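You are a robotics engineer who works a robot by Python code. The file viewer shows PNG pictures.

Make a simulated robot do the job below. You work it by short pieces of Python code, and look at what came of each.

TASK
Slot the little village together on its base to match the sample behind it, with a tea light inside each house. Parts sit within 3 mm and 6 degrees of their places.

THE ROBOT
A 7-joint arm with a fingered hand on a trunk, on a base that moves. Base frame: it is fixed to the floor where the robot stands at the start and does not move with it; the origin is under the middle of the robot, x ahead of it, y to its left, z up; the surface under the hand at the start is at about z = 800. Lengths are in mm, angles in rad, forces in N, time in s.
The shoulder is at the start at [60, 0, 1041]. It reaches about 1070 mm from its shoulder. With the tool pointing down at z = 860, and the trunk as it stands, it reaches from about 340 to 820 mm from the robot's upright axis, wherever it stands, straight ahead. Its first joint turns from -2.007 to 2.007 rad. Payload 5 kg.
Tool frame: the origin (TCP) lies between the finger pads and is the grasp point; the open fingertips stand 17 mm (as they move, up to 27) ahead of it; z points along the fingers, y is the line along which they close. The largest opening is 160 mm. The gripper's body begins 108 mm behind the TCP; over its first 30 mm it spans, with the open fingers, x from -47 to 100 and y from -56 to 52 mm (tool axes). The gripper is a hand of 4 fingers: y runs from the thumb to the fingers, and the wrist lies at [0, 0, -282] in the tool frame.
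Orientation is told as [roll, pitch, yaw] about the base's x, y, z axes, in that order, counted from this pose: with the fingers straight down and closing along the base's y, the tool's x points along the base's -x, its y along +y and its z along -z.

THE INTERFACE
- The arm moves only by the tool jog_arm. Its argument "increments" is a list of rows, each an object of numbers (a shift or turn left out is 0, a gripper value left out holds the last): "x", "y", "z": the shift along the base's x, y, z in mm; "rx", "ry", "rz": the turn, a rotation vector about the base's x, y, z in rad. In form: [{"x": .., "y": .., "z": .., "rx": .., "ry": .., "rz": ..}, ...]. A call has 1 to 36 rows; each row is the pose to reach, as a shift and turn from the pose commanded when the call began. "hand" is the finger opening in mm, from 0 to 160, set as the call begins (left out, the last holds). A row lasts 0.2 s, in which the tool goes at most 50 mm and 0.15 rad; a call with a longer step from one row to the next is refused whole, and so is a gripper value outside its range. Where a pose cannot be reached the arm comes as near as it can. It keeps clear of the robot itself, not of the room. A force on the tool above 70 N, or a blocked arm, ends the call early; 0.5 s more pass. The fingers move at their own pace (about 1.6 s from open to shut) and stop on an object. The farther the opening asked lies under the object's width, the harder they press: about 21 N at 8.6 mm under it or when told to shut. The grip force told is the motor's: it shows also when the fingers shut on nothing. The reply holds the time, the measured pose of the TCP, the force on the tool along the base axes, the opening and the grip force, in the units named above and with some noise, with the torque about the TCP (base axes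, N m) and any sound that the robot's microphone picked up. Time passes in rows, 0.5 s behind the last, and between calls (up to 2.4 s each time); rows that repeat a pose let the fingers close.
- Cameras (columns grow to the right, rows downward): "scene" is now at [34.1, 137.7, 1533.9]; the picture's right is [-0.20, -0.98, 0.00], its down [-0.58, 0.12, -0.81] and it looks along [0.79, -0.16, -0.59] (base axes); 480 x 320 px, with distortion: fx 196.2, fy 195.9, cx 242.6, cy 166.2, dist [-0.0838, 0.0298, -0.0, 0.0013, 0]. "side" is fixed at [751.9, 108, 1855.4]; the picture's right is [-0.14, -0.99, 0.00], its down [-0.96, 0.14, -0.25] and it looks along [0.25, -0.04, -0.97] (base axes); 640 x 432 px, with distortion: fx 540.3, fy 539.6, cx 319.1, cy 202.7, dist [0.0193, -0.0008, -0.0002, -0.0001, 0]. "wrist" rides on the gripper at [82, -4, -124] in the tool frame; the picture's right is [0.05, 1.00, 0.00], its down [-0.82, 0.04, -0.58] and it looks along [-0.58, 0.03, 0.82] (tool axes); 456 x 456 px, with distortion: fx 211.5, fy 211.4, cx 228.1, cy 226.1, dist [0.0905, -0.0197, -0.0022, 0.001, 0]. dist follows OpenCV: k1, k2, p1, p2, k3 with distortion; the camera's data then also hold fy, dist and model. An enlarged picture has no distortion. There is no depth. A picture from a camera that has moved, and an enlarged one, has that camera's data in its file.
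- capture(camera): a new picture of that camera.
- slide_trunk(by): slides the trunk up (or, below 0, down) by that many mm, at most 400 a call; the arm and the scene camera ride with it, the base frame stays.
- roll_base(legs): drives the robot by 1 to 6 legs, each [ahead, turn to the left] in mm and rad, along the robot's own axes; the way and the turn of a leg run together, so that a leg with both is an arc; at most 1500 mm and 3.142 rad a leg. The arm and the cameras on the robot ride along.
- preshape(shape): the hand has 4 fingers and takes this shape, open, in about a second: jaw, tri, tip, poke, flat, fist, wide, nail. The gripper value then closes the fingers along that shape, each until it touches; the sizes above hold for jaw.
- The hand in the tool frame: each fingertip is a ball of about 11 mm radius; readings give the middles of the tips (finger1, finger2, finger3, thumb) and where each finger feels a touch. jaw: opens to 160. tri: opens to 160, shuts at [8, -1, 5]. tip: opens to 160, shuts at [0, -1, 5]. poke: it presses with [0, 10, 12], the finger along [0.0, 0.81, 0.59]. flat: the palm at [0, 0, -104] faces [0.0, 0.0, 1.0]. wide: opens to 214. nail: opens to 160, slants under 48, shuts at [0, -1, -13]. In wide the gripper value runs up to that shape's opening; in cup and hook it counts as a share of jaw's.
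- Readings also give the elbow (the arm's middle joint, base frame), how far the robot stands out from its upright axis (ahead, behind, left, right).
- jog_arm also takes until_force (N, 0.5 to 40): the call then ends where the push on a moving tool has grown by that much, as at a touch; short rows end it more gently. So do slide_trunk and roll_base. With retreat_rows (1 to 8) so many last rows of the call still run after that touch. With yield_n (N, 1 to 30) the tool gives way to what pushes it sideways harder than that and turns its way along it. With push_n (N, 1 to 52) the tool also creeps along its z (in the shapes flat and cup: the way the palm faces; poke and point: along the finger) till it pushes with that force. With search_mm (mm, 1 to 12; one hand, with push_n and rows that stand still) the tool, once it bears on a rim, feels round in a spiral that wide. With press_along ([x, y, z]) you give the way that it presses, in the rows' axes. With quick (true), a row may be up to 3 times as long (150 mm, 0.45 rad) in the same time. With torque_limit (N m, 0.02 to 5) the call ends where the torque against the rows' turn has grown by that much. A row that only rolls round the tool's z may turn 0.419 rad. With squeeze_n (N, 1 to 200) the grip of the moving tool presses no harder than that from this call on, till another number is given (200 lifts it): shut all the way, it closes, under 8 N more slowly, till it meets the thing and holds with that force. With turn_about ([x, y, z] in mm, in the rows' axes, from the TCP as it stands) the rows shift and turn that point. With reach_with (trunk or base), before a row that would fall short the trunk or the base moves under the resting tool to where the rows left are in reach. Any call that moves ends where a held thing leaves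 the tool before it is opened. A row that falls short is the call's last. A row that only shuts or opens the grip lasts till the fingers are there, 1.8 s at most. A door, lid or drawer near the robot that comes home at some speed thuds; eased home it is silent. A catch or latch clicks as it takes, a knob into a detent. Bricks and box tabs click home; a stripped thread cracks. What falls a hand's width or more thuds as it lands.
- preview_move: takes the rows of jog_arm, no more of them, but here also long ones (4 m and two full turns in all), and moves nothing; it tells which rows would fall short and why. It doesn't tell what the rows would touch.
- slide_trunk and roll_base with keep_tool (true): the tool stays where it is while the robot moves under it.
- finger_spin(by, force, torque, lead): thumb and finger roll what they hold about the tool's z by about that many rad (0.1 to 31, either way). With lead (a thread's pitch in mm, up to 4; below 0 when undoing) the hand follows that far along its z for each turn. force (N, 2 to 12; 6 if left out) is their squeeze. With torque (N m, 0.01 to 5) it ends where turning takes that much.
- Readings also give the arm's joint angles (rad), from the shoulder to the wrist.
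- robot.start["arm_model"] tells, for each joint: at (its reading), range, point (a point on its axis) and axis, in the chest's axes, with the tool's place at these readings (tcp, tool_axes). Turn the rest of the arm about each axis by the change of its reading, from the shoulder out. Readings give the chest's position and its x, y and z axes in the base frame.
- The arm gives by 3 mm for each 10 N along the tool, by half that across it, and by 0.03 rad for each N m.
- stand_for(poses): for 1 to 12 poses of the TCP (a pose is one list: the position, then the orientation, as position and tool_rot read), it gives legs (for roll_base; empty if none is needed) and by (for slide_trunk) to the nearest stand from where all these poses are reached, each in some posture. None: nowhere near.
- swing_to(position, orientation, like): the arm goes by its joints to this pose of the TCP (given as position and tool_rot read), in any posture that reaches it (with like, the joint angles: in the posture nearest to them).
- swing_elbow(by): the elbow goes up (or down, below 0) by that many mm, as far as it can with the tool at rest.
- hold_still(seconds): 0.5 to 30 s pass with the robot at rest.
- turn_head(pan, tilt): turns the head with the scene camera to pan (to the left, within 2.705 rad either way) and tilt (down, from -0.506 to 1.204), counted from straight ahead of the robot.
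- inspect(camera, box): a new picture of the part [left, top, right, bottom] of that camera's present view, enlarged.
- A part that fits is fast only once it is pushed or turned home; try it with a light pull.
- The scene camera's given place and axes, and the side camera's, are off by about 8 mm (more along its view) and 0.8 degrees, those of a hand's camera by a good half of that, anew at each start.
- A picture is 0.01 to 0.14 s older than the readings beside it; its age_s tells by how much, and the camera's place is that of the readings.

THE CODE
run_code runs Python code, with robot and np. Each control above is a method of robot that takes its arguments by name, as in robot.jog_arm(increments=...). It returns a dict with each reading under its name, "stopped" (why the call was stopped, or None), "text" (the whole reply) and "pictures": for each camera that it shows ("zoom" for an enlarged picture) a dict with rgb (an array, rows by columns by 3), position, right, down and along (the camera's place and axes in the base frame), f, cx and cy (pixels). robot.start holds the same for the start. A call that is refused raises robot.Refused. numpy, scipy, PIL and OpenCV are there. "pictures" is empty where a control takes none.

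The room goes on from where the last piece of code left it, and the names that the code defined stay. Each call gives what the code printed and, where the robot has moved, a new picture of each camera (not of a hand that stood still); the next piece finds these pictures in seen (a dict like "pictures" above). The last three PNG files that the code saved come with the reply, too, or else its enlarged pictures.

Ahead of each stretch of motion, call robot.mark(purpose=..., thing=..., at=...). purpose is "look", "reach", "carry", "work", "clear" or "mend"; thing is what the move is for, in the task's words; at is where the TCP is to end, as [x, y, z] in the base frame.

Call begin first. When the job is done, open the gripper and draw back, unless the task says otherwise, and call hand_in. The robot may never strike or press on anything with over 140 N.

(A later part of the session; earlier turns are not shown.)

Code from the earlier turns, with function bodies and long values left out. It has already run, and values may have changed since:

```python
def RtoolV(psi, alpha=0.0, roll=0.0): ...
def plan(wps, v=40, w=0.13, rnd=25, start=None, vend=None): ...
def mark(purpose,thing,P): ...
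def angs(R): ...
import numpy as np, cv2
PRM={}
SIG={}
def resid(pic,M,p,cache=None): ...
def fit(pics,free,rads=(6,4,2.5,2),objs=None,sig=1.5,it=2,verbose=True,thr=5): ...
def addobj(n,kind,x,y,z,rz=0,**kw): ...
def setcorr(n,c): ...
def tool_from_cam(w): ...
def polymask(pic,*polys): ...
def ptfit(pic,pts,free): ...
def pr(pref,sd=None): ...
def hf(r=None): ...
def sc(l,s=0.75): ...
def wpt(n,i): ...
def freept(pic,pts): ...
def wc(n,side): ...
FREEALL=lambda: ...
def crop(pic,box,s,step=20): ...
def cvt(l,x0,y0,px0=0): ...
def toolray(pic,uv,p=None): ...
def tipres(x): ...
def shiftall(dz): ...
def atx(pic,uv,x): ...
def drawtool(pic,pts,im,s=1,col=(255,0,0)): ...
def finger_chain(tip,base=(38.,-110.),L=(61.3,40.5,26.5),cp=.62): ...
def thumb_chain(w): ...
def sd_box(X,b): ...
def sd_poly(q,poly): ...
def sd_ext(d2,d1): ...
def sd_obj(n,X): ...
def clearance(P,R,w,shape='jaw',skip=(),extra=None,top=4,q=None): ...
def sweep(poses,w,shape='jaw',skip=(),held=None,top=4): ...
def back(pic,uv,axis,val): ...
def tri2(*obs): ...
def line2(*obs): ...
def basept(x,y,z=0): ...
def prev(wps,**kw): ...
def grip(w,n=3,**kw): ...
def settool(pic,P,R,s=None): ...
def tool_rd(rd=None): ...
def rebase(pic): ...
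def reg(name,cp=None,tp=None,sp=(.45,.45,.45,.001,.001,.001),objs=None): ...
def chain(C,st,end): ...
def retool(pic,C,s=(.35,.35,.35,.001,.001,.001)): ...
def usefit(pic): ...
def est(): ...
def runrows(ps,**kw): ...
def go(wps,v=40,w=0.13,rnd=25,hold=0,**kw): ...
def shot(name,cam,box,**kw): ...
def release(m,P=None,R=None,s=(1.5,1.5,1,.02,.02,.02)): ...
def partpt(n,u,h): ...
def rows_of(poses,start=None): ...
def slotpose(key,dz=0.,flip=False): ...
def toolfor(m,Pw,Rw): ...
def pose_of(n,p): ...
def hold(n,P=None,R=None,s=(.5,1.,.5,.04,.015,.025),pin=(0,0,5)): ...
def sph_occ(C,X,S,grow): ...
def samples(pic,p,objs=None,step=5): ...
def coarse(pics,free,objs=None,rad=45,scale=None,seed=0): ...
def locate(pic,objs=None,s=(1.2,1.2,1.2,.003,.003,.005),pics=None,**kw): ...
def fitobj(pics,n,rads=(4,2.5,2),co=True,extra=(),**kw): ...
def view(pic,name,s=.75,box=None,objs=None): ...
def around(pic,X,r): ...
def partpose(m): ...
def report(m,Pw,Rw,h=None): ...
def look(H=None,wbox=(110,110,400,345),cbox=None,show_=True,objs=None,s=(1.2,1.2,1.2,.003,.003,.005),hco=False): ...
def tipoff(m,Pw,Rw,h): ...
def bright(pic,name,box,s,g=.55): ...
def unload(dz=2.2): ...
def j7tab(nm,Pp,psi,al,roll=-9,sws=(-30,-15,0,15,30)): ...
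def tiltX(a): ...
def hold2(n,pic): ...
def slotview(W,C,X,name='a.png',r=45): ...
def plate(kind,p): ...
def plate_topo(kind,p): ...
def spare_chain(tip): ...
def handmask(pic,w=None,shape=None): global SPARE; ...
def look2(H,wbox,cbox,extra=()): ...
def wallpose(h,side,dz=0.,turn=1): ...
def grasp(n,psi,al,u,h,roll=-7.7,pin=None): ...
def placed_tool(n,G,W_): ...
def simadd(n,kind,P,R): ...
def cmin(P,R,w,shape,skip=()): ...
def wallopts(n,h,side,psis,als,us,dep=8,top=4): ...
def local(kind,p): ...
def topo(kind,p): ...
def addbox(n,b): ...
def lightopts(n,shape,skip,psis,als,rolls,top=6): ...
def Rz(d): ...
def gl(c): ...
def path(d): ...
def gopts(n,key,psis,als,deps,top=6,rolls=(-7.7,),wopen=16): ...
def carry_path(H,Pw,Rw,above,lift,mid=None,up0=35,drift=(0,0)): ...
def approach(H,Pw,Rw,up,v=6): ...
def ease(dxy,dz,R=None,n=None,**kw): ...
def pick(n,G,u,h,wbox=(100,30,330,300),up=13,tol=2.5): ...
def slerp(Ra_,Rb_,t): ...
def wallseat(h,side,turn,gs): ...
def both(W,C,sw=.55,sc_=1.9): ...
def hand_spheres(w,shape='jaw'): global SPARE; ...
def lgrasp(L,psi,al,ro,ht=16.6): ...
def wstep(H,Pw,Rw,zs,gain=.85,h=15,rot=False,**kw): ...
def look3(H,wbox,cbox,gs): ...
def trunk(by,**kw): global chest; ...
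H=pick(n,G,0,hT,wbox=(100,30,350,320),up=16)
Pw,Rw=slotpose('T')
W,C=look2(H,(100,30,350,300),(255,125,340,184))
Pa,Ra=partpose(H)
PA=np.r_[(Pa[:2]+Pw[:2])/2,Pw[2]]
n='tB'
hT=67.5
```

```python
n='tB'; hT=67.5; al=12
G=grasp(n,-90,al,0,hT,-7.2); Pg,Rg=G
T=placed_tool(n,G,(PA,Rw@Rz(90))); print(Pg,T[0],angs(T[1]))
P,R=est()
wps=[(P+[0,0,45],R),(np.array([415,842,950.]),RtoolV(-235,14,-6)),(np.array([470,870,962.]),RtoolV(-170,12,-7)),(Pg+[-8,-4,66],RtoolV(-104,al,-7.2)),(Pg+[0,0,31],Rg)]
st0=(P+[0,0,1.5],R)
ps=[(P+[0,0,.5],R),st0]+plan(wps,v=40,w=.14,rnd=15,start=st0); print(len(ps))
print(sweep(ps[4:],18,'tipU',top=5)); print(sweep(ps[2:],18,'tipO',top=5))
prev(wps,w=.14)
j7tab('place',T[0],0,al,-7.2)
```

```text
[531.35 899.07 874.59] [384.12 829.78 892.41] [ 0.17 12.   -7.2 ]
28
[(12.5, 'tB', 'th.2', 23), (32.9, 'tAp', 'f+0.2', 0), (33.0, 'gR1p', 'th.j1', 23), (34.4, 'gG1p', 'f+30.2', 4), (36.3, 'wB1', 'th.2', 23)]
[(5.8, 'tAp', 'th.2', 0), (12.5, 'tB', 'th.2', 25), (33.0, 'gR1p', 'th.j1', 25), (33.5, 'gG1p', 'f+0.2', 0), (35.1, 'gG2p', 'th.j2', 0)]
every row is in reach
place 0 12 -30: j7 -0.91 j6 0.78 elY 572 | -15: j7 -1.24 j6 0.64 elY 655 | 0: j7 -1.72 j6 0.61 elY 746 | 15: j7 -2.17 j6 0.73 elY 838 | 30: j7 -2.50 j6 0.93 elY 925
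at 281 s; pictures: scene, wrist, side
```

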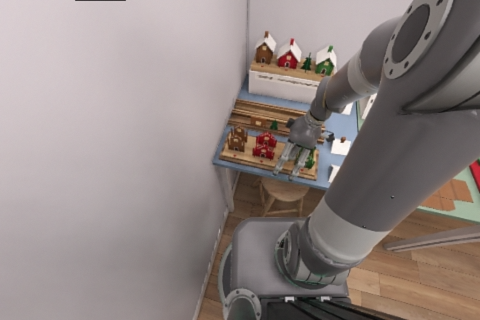

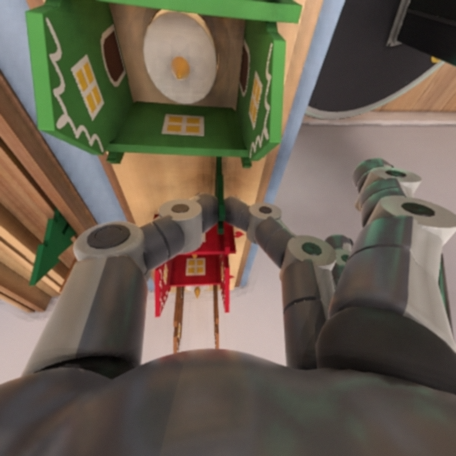

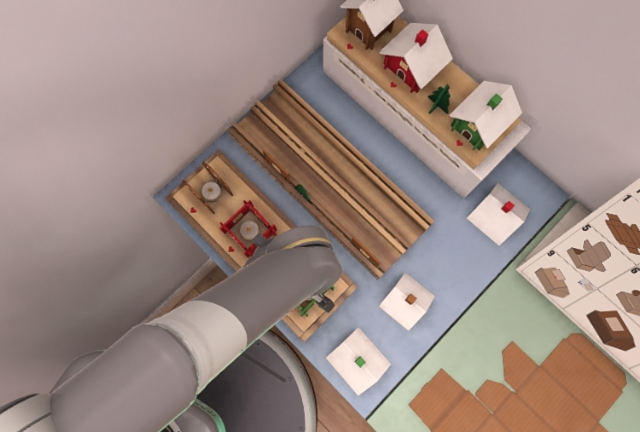

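```python
unload(1.6); P,R=est()
mark('clear','tree (lower half)',P+[0,0,26])
r=runrows([(P+[0,0,z],R) for z in(1.2,1.6,4,13,26)],hand=18)
assert not r['stopped'] and np.linalg.norm(r['ft_force'])<3 and r['width']>15
mark('reach','tree (upper half)',Pg)
wps=[(P+[0,0,52],R),(np.array([415,842,952.]),RtoolV(-235,14,-6)),(np.array([470,870,962.]),RtoolV(-170,12,-7)),(Pg+[-8,-4,66],RtoolV(-104,al,-7.2)),(Pg+[0,0,31],Rg)]
r=go(wps,v=40,w=.14,rnd=15)
pcs=look(None,wbox=(100,30,350,320),cbox=(255,110,340,184)); W,C=pcs
sd=fit(pcs,['tB.','tAp.',W['tp']+'.'],rads=(3,2,1.5)); usefit(W); pr(['tB.','tAp.'],sd); both(W,C); print(est()[0]-grasp(n,-90,al,0,hT,-7.2)[0])
```

```text
t 282.5 V [385.95 829.2  891.2 ] ang [90.53 14.61 -5.79] F(V) [-0.18  0.26  0.5 ] T(V) [0.   0.02 0.  ] w 17.9 grip 0.0 stop None
   q [0.124, 0.106, -0.093, 2.276, 0.066, 1.04, 2.63] elbow [ 114.  752. 1420.] chest z 1039.2
   fingertips: [[30.3, 123.1, -13.9], [-0.3, 18.9, 5.8], [-30.1, 123.5, -13.6], [0.3, -20.6, 3.7]] | joints allow a turn about the tool's z of: [0.349, -5.76]
   read-aim [ 1.12 -1.65 -0.96] [-0.21 -0.14 -0.16]
t 288.2 V [531.12 897.61 906.  ] ang [-89.89  12.09  -7.16] F(V) [-0.72 -0.46 -0.9 ] T(V) [-0.02  0.03  0.  ] w 17.9 grip 0.0 stop None
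   q [0.084, 0.37, 0.318, 1.876, -0.745, 1.103, 0.417] elbow [ 206.  789. 1385.] chest z 1039.6
   fingertips: [[30.2, 124.8, -15.3], [-0.3, 18.9, 5.8], [-30.1, 121.6, -12.4], [0.3, -20.6, 3.7]] | joints allow a turn about the tool's z of: [2.793, -3.665]
   read-aim [ 0.29 -2.2   0.21] [-0.07  0.02 -0.11]
fit: W116 n=782 med=0.30
tp288.2. x=-1.35(0.04) y=0.34(0.04) z=-1.24(0.07) rx=-0.06(0.02) ry=0.02(0.03) rz=0.07(0.01)
score 0.83 tool [529.97 898.41 906.38] [-89.92  12.1   -7.12]
fit: C116 n=626 med=0.25
fit: W116 n=774 med=0.29 C116 n=615 med=0.23
tB. x=532.58(0.08) y=898.07(0.29) z=802.14(0.38) rx=0.09(0.23) ry=0.03(0.09) rz=0.19(0.14)
tAp. x=384.96(0.28) y=831.00(0.26) z=820.06(0.28) rx=0.07(0.37) ry=-0.03(0.26) rz=0.19(0.53)
[-1.4  -0.53 31.98]
at 288 s; pictures: scene, wrist, side, a.png
```

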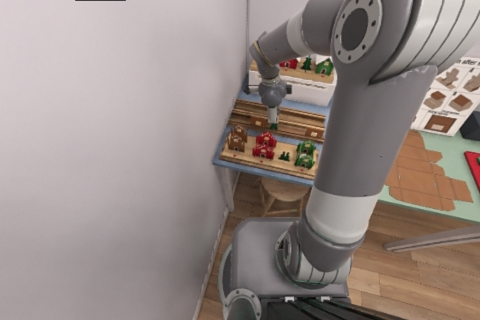

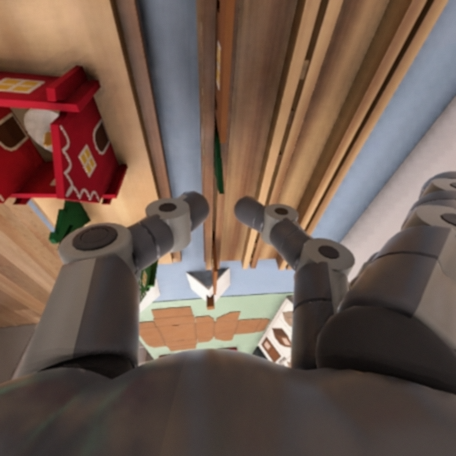

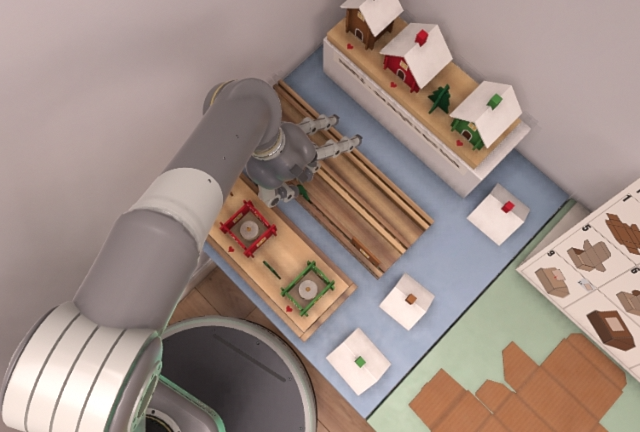

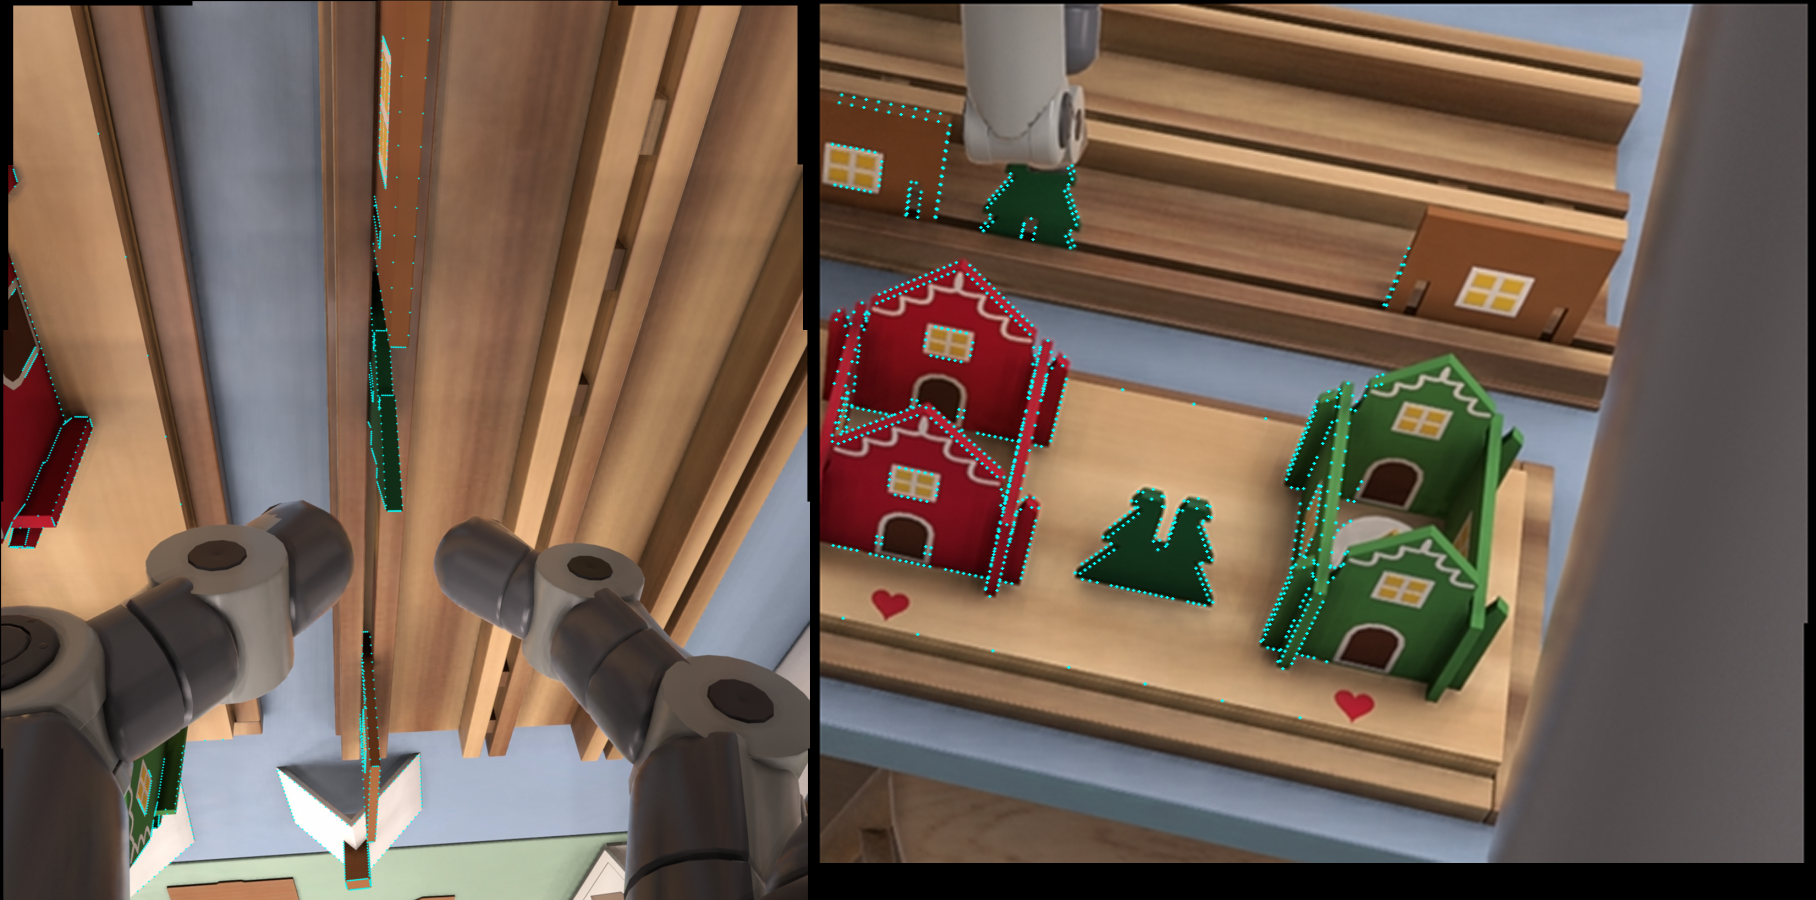

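```python
G=grasp(n,-90,al,0,hT,-7.2); Pg,Rg=G
H=pick(n,G,0,hT,wbox=(100,30,350,320),up=16,tol=2.2)
```

```text
t 289.5 V [532.39 899.16 872.5 ] ang [-89.61  12.03  -7.16] F(V) [ 0.16  0.38 -0.2 ] T(V) [ 0.01  0.01 -0.02] w 17.9 grip 0.0 stop None
   q [0.068, 0.422, 0.304, 1.897, -0.759, 1.023, 0.48] elbow [ 221.  792. 1379.] chest z 1039.6
   fingertips: [[30.2, 124.8, -15.3], [-0.3, 18.9, 5.8], [-30.1, 121.6, -12.4], [0.3, -20.6, 3.7]] | joints allow a turn about the tool's z of: [4.363, -3.665]
   read-aim [ 1.82 -0.21 -1.89] [-0.13 -0.02  0.21]
fit: W117 n=671 med=0.26
tp289.5. x=-0.62(0.02) y=1.50(0.06) z=-2.97(0.08) rx=-0.22(0.02) ry=0.05(0.03) rz=0.33(0.01)
score 0.81 tool [532.1  900.11 872.67] [-89.54  12.07  -7.15]
pinch error [ 0.7   1.14 -1.75]
t 290.8 V [533.22 896.93 873.9 ] ang [-89.61  12.03  -7.16] F(V) [0.27 1.04 0.2 ] T(V) [-0.02  0.   -0.01] w 0.9 grip 21.0 stop None
   q [0.072, 0.417, 0.304, 1.899, -0.757, 1.025, 0.476] elbow [ 224.  794. 1377.] chest z 1039.6
   mean force: [0.06, 0.08, 0.2] | fingertips: [[30.5, 118.9, -10.1], [-0.4, 8.4, 5.2], [-30.2, 116.4, -8.0], [0.3, -12.4, 3.0]] | touch: [-, [0.3, 2.8, 5.6], -, [0.4, -1.3, 3.8]] | joints allow a turn about the tool's z of: [4.538, -3.665]
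   read-aim [ 2.13 -2.41  0.25] [ 0.03 -0.04 -0.13]
fit: W118 n=473 med=0.29
tp290.8. x=-0.77(0.03) y=1.47(0.06) z=-2.32(0.12) rx=-0.19(0.03) ry=-0.00(0.04) rz=0.36(0.01)
score 0.86 tool [531.25 898.94 874.55] [-89.52  12.04  -7.2 ]
fit: W118 n=108 med=0.17
score 0.73 tBh. x=-0.47(0.34) y=-0.39(0.06) z=-0.52(0.53) rx=-0.63(0.10) ry=0.60(0.42) rz=-0.10(0.16)
[-0.15 -0.02  0.13] [0.22 0.33 0.57]
at 291 s; pictures: scene, wrist, side, a.png
```

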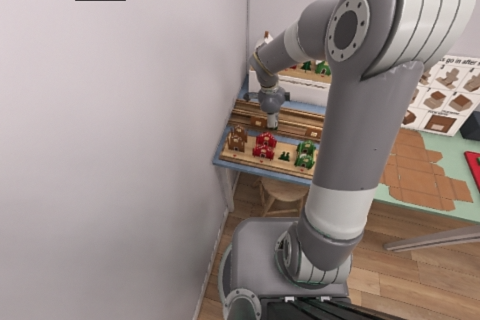

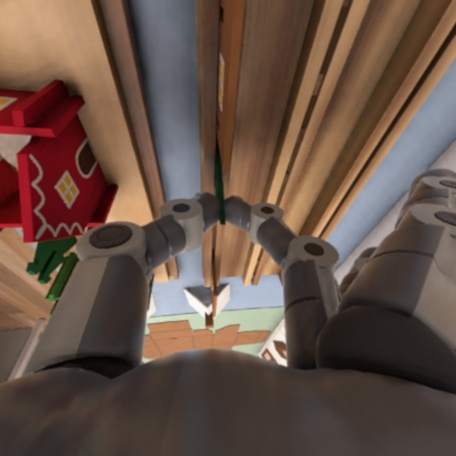

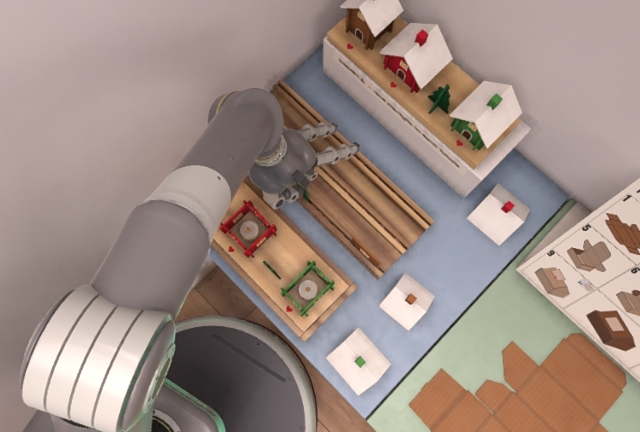

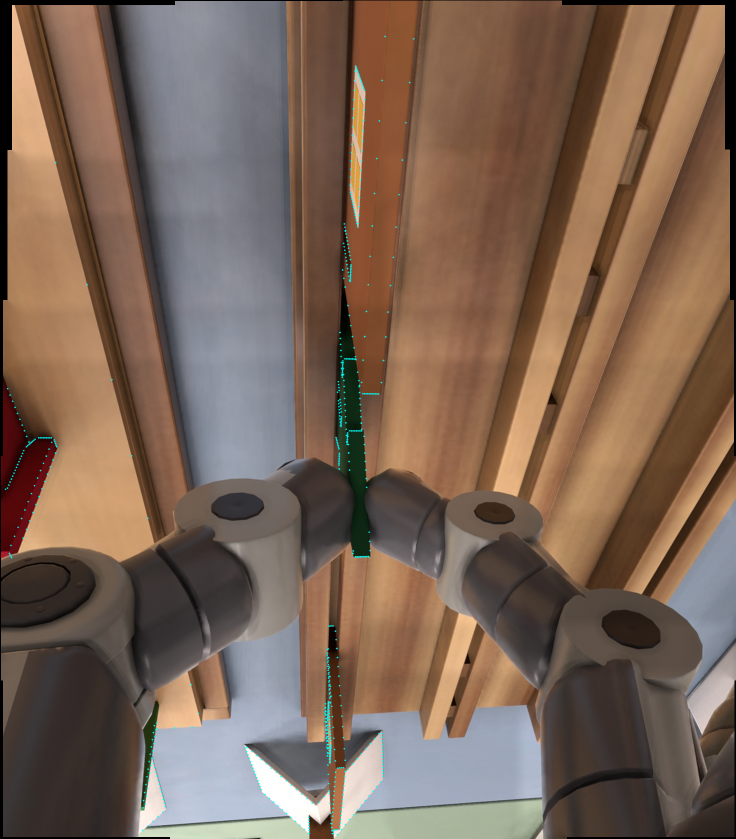

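```python
Pa,Ra=pose_of('tAp',PRM); Pw=partpt('tAp',0,45)-[0,0,45]; Pw[2]=820.13; Rw=pose_of('base',PRM)[1]@Rz(90)
P,R=est()
Pt,Rt=toolfor(H,Pw+[0,0,67],Rw); print(Pt,angs(Rt))
wps=[(P+[0,0,50],R),(np.r_[P[0]-20,P[1]-30,975],slerp(R,Rt,.3)),(np.r_[Pt[0]+55,Pt[1]+3,985],slerp(R,Rt,.8)),(Pt+[0,0,22],Rt),(Pt,Rt)]
ps=[(P+[0,0,6],R)]+plan(wps,v=40,w=.13,rnd=15,start=(P+[0,0,6],R))
print(len(ps)); print(sweep(ps[2:],1,'tipU',skip=(),held=H,top=6))
prev(wps+[(Pt-[0,0,67],Rt)])
```

```text
[383.53 830.06 958.96] [ 0.28 12.71 -6.64]
17
[(11.4, 'tAp', 'extra', 14), (12.9, 'wB1', 'extra', 0), (36.3, 'rail1', 'extra', 0), (38.6, 'gR1p', 'extra', 7), (43.7, 'gG1p', 'extra', 14), (44.8, 'gR2p', 'f+30.2', 14)]
every row is in reach
at 291 s; pictures: scene, wrist, side
```

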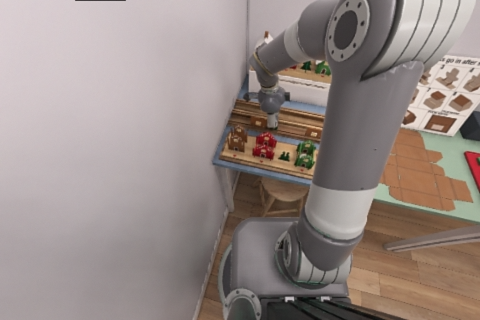

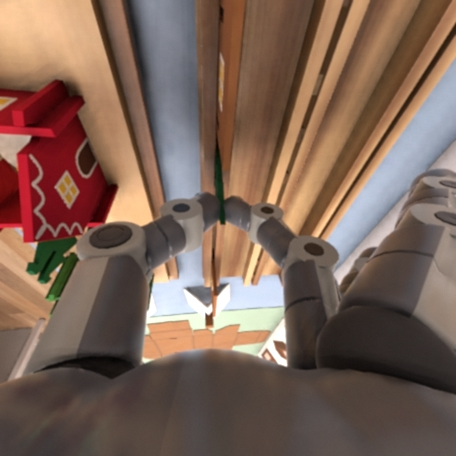

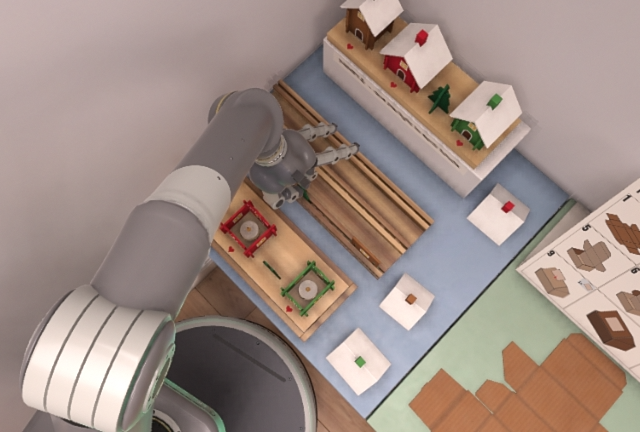

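```python
mark('carry','tree (upper half)',toolfor(H,Pw,Rw)[0])
r=runrows(ps)
for k_ in ('x','y','z','rx','ry','rz'): SIG[H+'.'+k_]=dict(x=.7,y=1.2,z=.8,rx=.05,ry=.02,rz=.03)[k_]
W,C=look2(H,(100,30,350,300),(255,110,340,184),extra=('tAp.',)); report(H,Pw,Rw,0); report(H,Pw,Rw,28); both(W,C)
```

```text
t 294.6 V [384.82 828.67 957.6 ] ang [ 0.12 12.26 -6.53] F(V) [-0.48 -0.64  0.2 ] T(V) [-0.02 -0.01  0.01] w 1.2 grip 21.1 stop None
   q [0.302, -0.236, 0.204, 2.416, -0.03, 0.859, -1.794] elbow [ -17.  757. 1419.] chest z 1039.1
   fingertips: [[30.0, 95.1, 5.3], [-0.4, 8.4, 5.2], [-30.9, 95.5, 3.7], [0.3, -12.4, 3.0]] | touch: [-, [0.1, 2.0, 5.1], -, [-0.4, -2.1, 4.0]] | joints allow a turn about the tool's z of: [5.061, -1.396]
   read-aim [ 1.69 -1.84 -1.69] [-0.08  0.46 -0.21]
fit: W119 n=1735 med=0.35
tp294.6. x=-0.63(0.05) y=0.94(0.05) z=-3.65(0.04) rx=-0.04(0.02) ry=0.34(0.02) rz=0.11(0.01)
score 0.76 tool [383.68 829.53 957.63] [ 0.04 12.18 -6.6 ]
fit: C119 n=660 med=0.21
fit: W119 n=177 med=0.19 C119 n=57 med=0.23
score 0.00 tBh. x=-0.58(0.28) y=-0.21(0.05) z=-0.77(0.46) rx=-0.52(0.06) ry=0.31(0.24) rz=-0.22(0.12)
fit: W119 n=1862 med=0.32 C119 n=701 med=0.21
tBh. x=-0.57(0.28) y=-0.21(0.05) z=-0.79(0.46) rx=-0.52(0.06) ry=0.31(0.24) rz=-0.21(0.12)
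tAp. x=384.90(0.13) y=830.98(0.10) z=819.97(0.26) rx=0.09(0.14) ry=-0.01(0.10) rz=0.26(0.18)
offset at h=0.0 (part axes: across, along, up) [-0.58  0.15 65.93] angles (in-plane, tilt, yaw) [ 0.23  0.16 -0.2 ]
offset at h=28.0 (part axes: across, along, up) [-0.5   0.04 65.93] angles (in-plane, tilt, yaw) [ 0.23  0.16 -0.2 ]
at 295 s; pictures: scene, wrist, side, a.png
```

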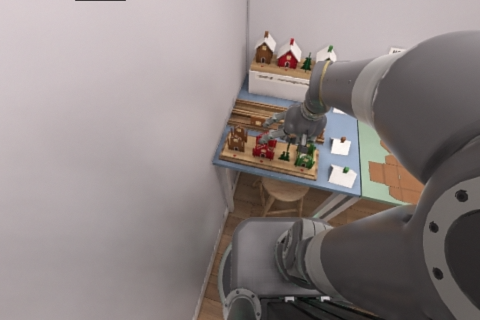

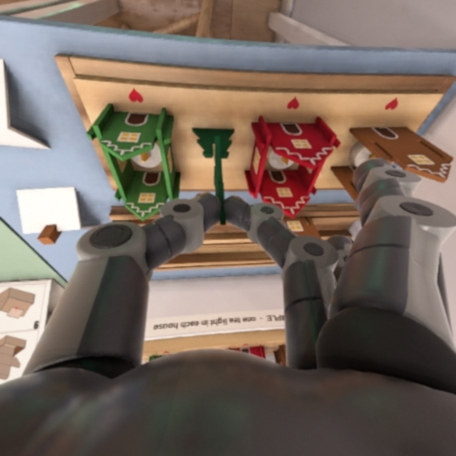

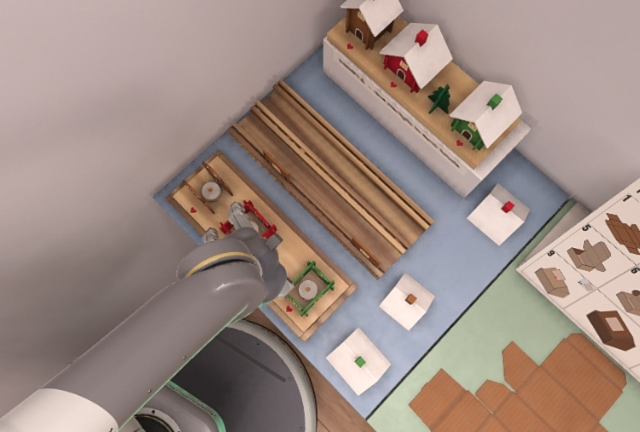

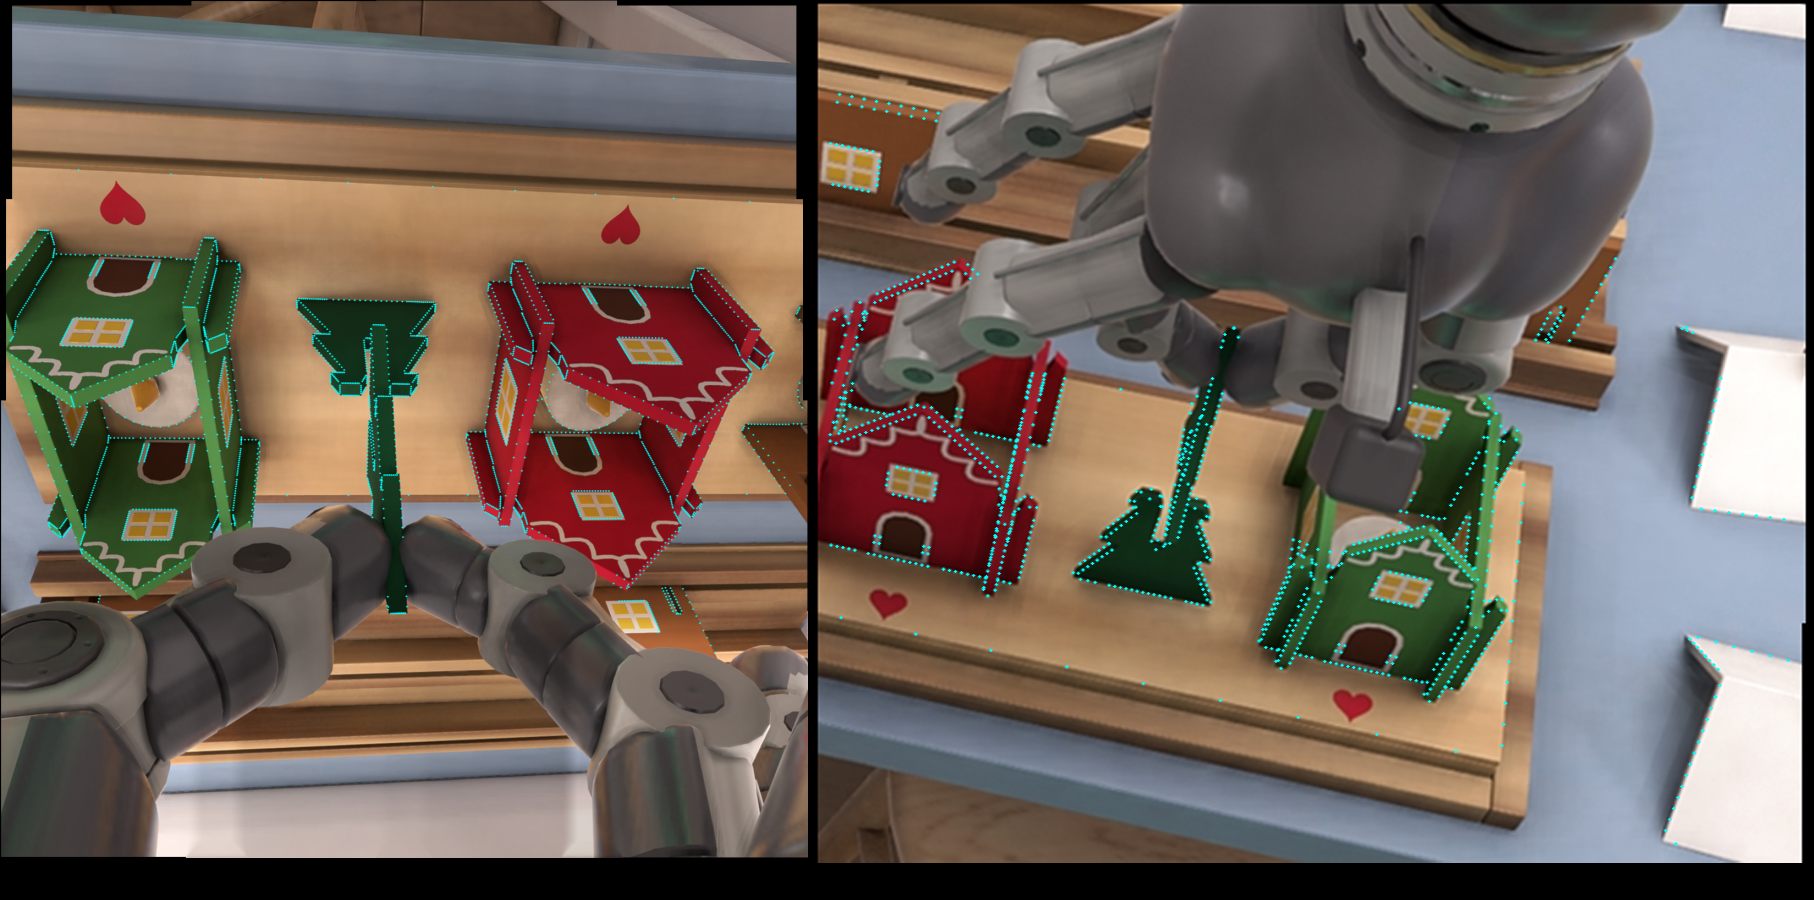

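```python
r=wstep(H,Pw,Rw,(58,47,37,32),gain=.75,h=15,until_force=4)
W,C=look2(H,(100,30,350,300),(255,110,340,184),extra=('tAp.',)); report(H,Pw,Rw,0); report(H,Pw,Rw,28); both(W,C)
```

```text
t 296.4 V [383.95 829.18 925.6 ] ang [-0.05 12.2  -6.76] F(V) [0.26 0.18 0.2 ] T(V) [0.03 0.   0.01] w 1.2 grip 20.6 stop None
   q [0.295, -0.178, 0.206, 2.464, 0.01, 0.737, -1.766] elbow [   6.  754. 1428.] chest z 1039.1
   fingertips: [[30.0, 95.1, 5.3], [-0.4, 8.4, 5.2], [-30.9, 95.5, 3.7], [0.3, -12.4, 3.0]] | touch: [-, [1.0, 2.0, 4.7], -, [0.5, -1.9, 4.0]] | joints allow a turn about the tool's z of: [5.061, -1.396]
   read-aim [ 0.54 -1.36  1.24] [ 0.11  0.03 -0.07]
fit: W120 n=1331 med=0.38
tp296.4. x=-1.36(0.04) y=0.18(0.04) z=-2.20(0.04) rx=-0.05(0.02) ry=0.33(0.03) rz=0.14(0.01)
score 0.72 tool [383.01 829.17 925.16] [ 0.07 12.19 -6.6 ]
fit: C120 n=532 med=0.21
fit: W120 n=156 med=0.15 C120 n=56 med=0.29
score 0.00 tBh. x=-0.46(0.28) y=-0.21(0.05) z=-0.95(0.46) rx=-0.51(0.07) ry=0.36(0.22) rz=-0.20(0.12)
fit: W120 n=1440 med=0.33 C120 n=581 med=0.22
tBh. x=-0.48(0.28) y=-0.21(0.05) z=-0.93(0.46) rx=-0.51(0.07) ry=0.37(0.22) rz=-0.20(0.12)
tAp. x=384.93(0.14) y=830.83(0.09) z=819.91(0.25) rx=-0.11(0.13) ry=-0.22(0.23) rz=0.07(0.19)
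offset at h=0.0 (part axes: across, along, up) [-0.97  0.97 33.6 ] angles (in-plane, tilt, yaw) [ 0.28  0.17 -0.18]
offset at h=28.0 (part axes: across, along, up) [-0.88  0.84 33.6 ] angles (in-plane, tilt, yaw) [ 0.28  0.17 -0.18]
at 296 s; pictures: scene, wrist, side, a.png
```

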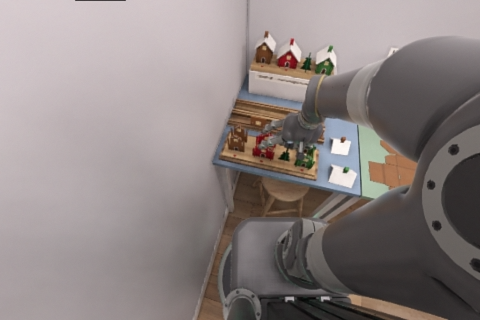

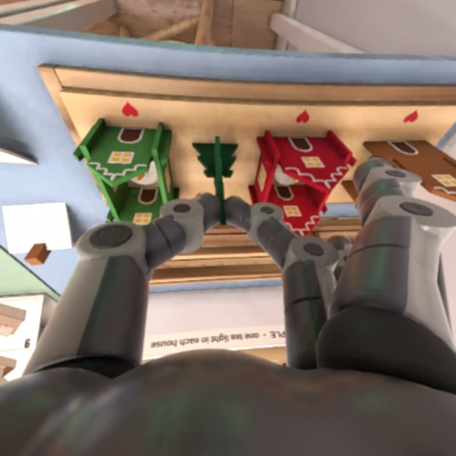

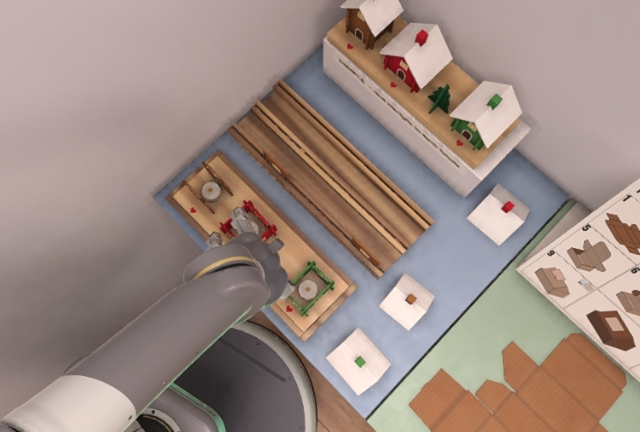

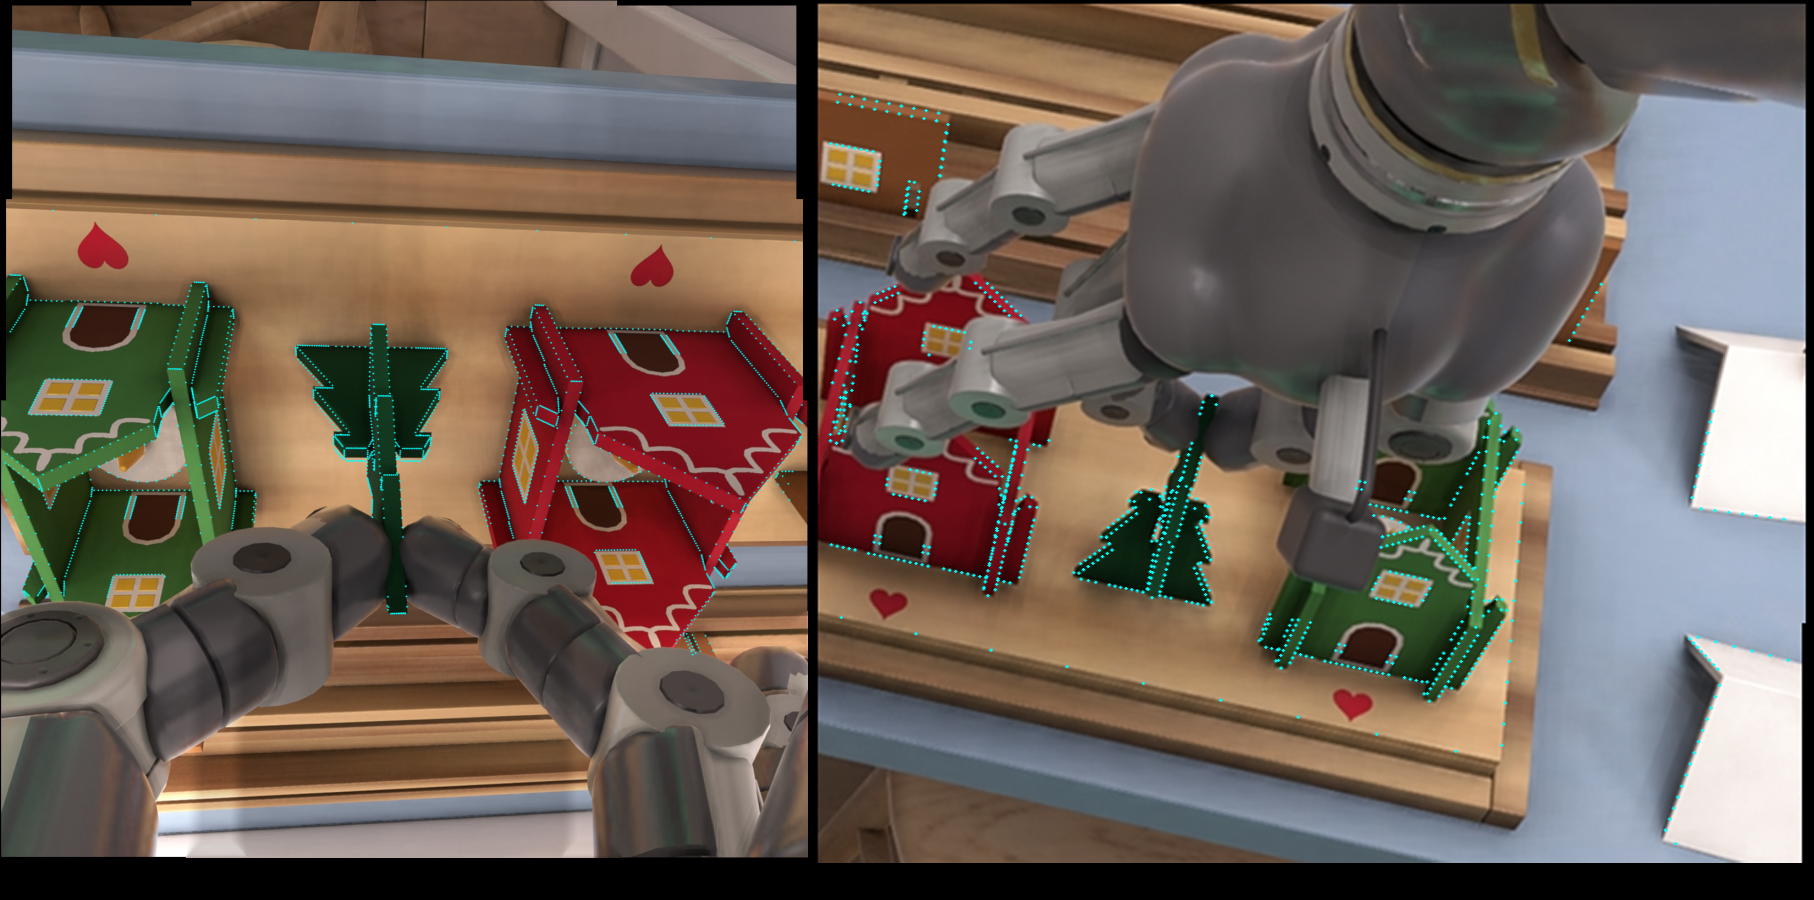

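```python
Pw=partpt('tAp',0,40)-[0,0,40]; Pw[2]=820.13
r=wstep(H,Pw,Rw,(30,26,22,17,12),gain=.85,h=15,until_force=5)
W,C=look2(H,(100,30,350,300),(255,110,340,184),extra=('tAp.',)); report(H,Pw,Rw,0); report(H,Pw,Rw,28); both(W,C)
```

```text
t 298.0 V [385.95 829.7  903.4 ] ang [ 0.   12.26 -6.53] F(V) [ 0.16  0.38 -0.9 ] T(V) [-0.   -0.02  0.  ] w 1.2 grip 21.2 stop None
   q [0.29, -0.129, 0.209, 2.487, 0.033, 0.651, -1.744] elbow [  25.  759. 1430.] chest z 1039.1
   fingertips: [[30.0, 95.1, 5.3], [-0.4, 8.4, 5.2], [-30.9, 95.5, 3.7], [0.3, -12.4, 3.0]] | touch: [-, [0.4, 2.8, 4.9], -, [-0.3, -2.7, 3.7]] | joints allow a turn about the tool's z of: [5.061, -1.396]
   read-aim [ 2.57 -0.74 -0.38] [-0.03 -0.03 -0.07]
fit: W121 n=1172 med=0.40
tp298.0. x=-0.37(0.03) y=0.85(0.03) z=-2.23(0.04) rx=-0.07(0.02) ry=0.25(0.03) rz=0.24(0.02)
score 0.71 tool [384.62 830.6  903.52] [ 0.18 12.28 -6.57]
fit: C121 n=491 med=0.21
fit: W121 n=143 med=0.15 C121 n=42 med=0.28
score 0.00 tBh. x=-0.45(0.28) y=-0.21(0.05) z=-0.96(0.47) rx=-0.49(0.09) ry=0.39(0.23) rz=-0.15(0.16)
fit: W121 n=1255 med=0.31 C121 n=524 med=0.21
tBh. x=-0.44(0.28) y=-0.21(0.05) z=-0.97(0.47) rx=-0.48(0.09) ry=0.38(0.23) rz=-0.14(0.17)
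tAp. x=385.04(0.15) y=831.06(0.10) z=819.90(0.23) rx=-0.05(0.13) ry=0.04(0.12) rz=0.00(0.20)
offset at h=0.0 (part axes: across, along, up) [ 0.46 -0.83 12.04] angles (in-plane, tilt, yaw) [ 0.21  0.22 -0.16]
offset at h=28.0 (part axes: across, along, up) [ 0.57 -0.93 12.04] angles (in-plane, tilt, yaw) [ 0.21  0.22 -0.16]
at 298 s; pictures: scene, wrist, side, a.png
```

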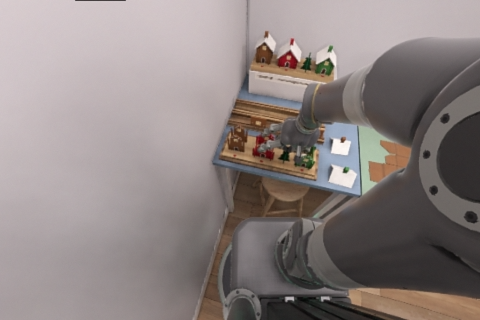

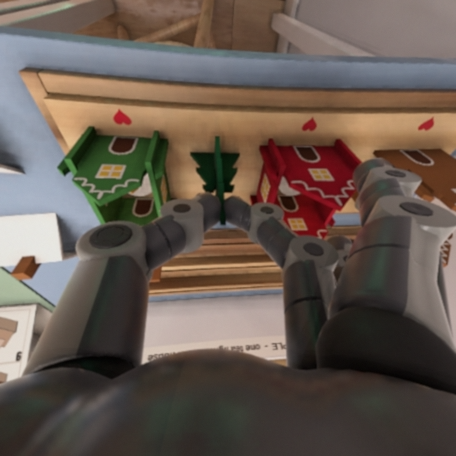

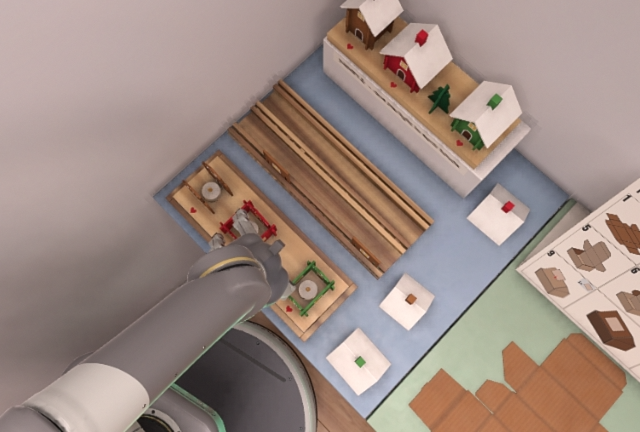

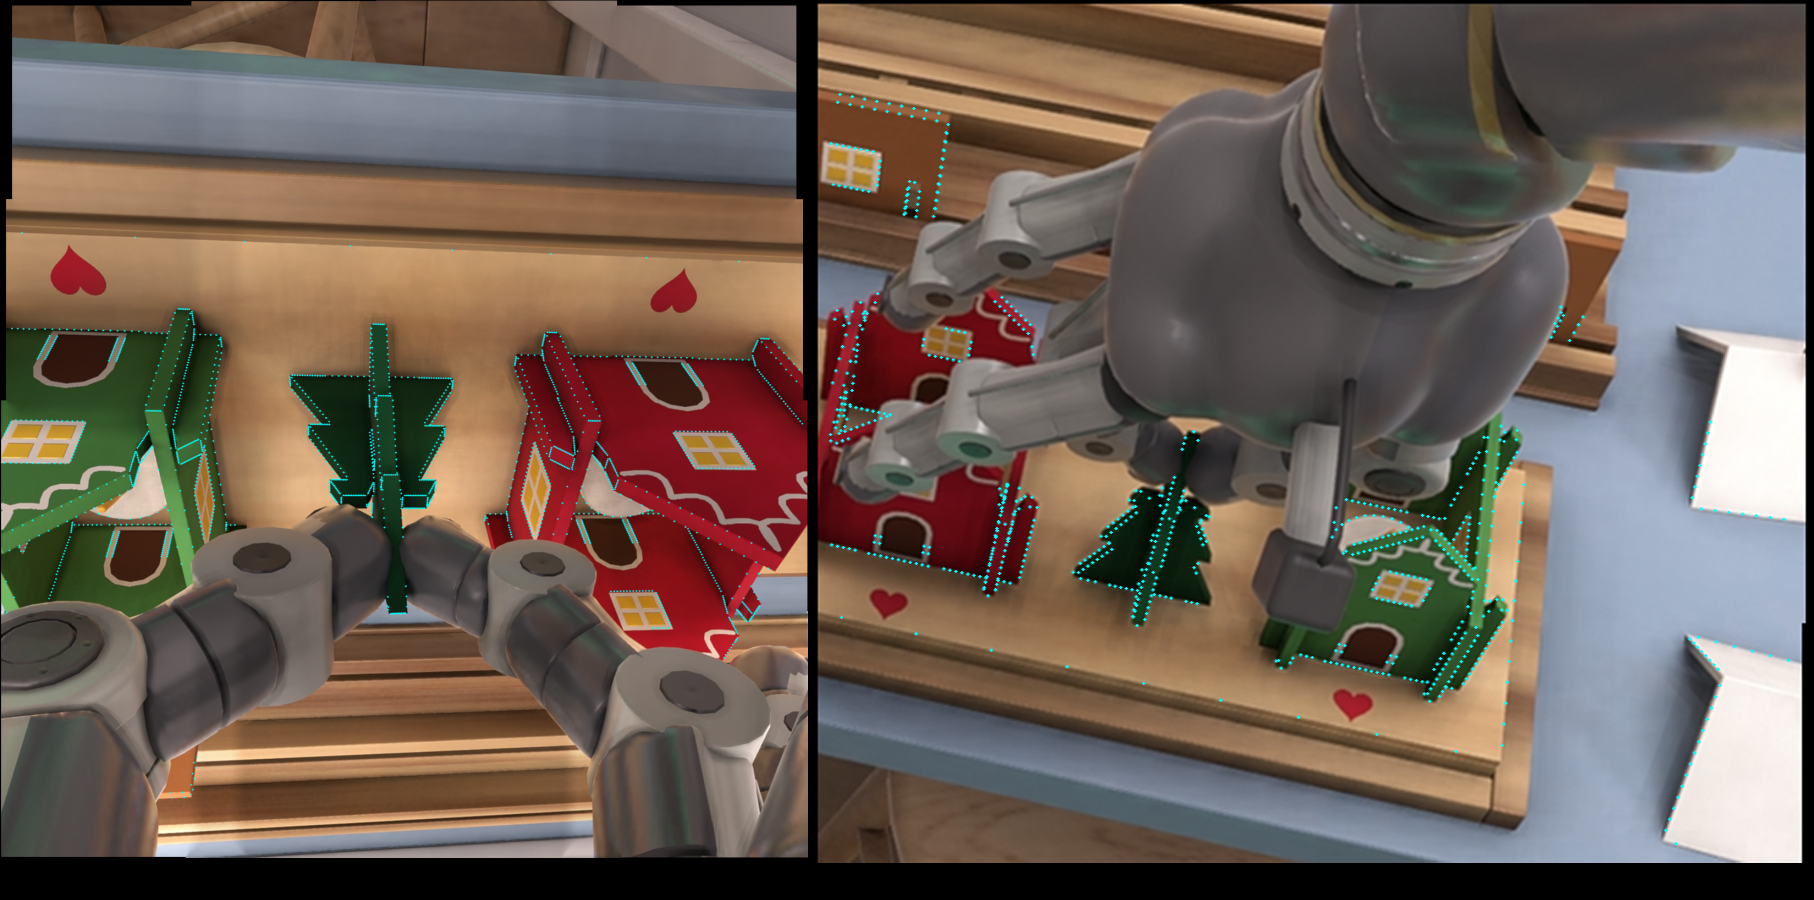

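```python
Pw=partpt('tAp',0,40)-[0,0,40]; Pw[2]=820.13
r=wstep(H,Pw,Rw,(7.5,4.5,2,0.3,-.8),gain=.5,h=15,until_force=4)
W,C=look2(H,(100,30,350,300),(255,110,340,184),extra=('tAp.',)); report(H,Pw,Rw,0); report(H,Pw,Rw,28); both(W,C)
```

```text
t 299.6 V [385.05 829.49 894.9 ] ang [-0.11 12.32 -6.7 ] F(V) [0.18 0.24 1.6 ] T(V) [ 0.03 -0.01 -0.02] w 1.2 grip 21.2 stop stopped in row 6: the force on the tool changed by as much as was asked; the commanded pose now lies on the row's line, as far along as the tool got
   q [0.286, -0.112, 0.208, 2.499, 0.047, 0.616, -1.74] elbow [  33.  754. 1427.] chest z 1039.1
   fingertips: [[30.0, 95.1, 5.3], [-0.4, 8.4, 5.2], [-30.9, 95.5, 3.7], [0.3, -12.4, 3.0]] | touch: [-, [-0.1, 1.9, 4.9], -, [0.1, -0.9, 3.9]] | joints allow a turn about the tool's z of: [5.236, -1.222] | stopped in row 6: the force on the tool changed by as much as was asked; the commanded pose now lies on the row's line, as far along as the tool got
   CMD reset to reading
   read-aim [ 1.06 -1.07  4.03] [ 0.13 -0.   -0.17]
fit: W122 n=983 med=0.39
tp299.6. x=-2.09(0.03) y=1.47(0.03) z=-1.96(0.04) rx=-0.14(0.02) ry=0.17(0.03) rz=0.38(0.02)
score 0.72 tool [383.67 829.99 894.98] [ 0.14 12.35 -6.63]
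fit: C122 n=472 med=0.22
fit: W122 n=135 med=0.15 C122 n=41 med=0.20
score 0.00 tBh. x=-0.46(0.29) y=-0.21(0.06) z=-0.94(0.48) rx=-0.62(0.11) ry=0.18(0.24) rz=-0.04(0.24)
fit: W122 n=1097 med=0.29 C122 n=501 med=0.20
tBh. x=-0.46(0.29) y=-0.22(0.06) z=-0.95(0.48) rx=-0.62(0.11) ry=0.17(0.24) rz=-0.03(0.24)
tAp. x=384.91(0.15) y=831.16(0.08) z=819.90(0.23) rx=-0.16(0.13) ry=-0.02(0.13) rz=-0.02(0.16)
offset at h=0.0 (part axes: across, along, up) [-0.1   0.08  3.4 ] angles (in-plane, tilt, yaw) [-0.05  0.   -0.27]
offset at h=28.0 (part axes: across, along, up) [-0.09  0.1   3.4 ] angles (in-plane, tilt, yaw) [-0.05  0.   -0.27]
at 300 s; pictures: scene, wrist, side, a.png
```

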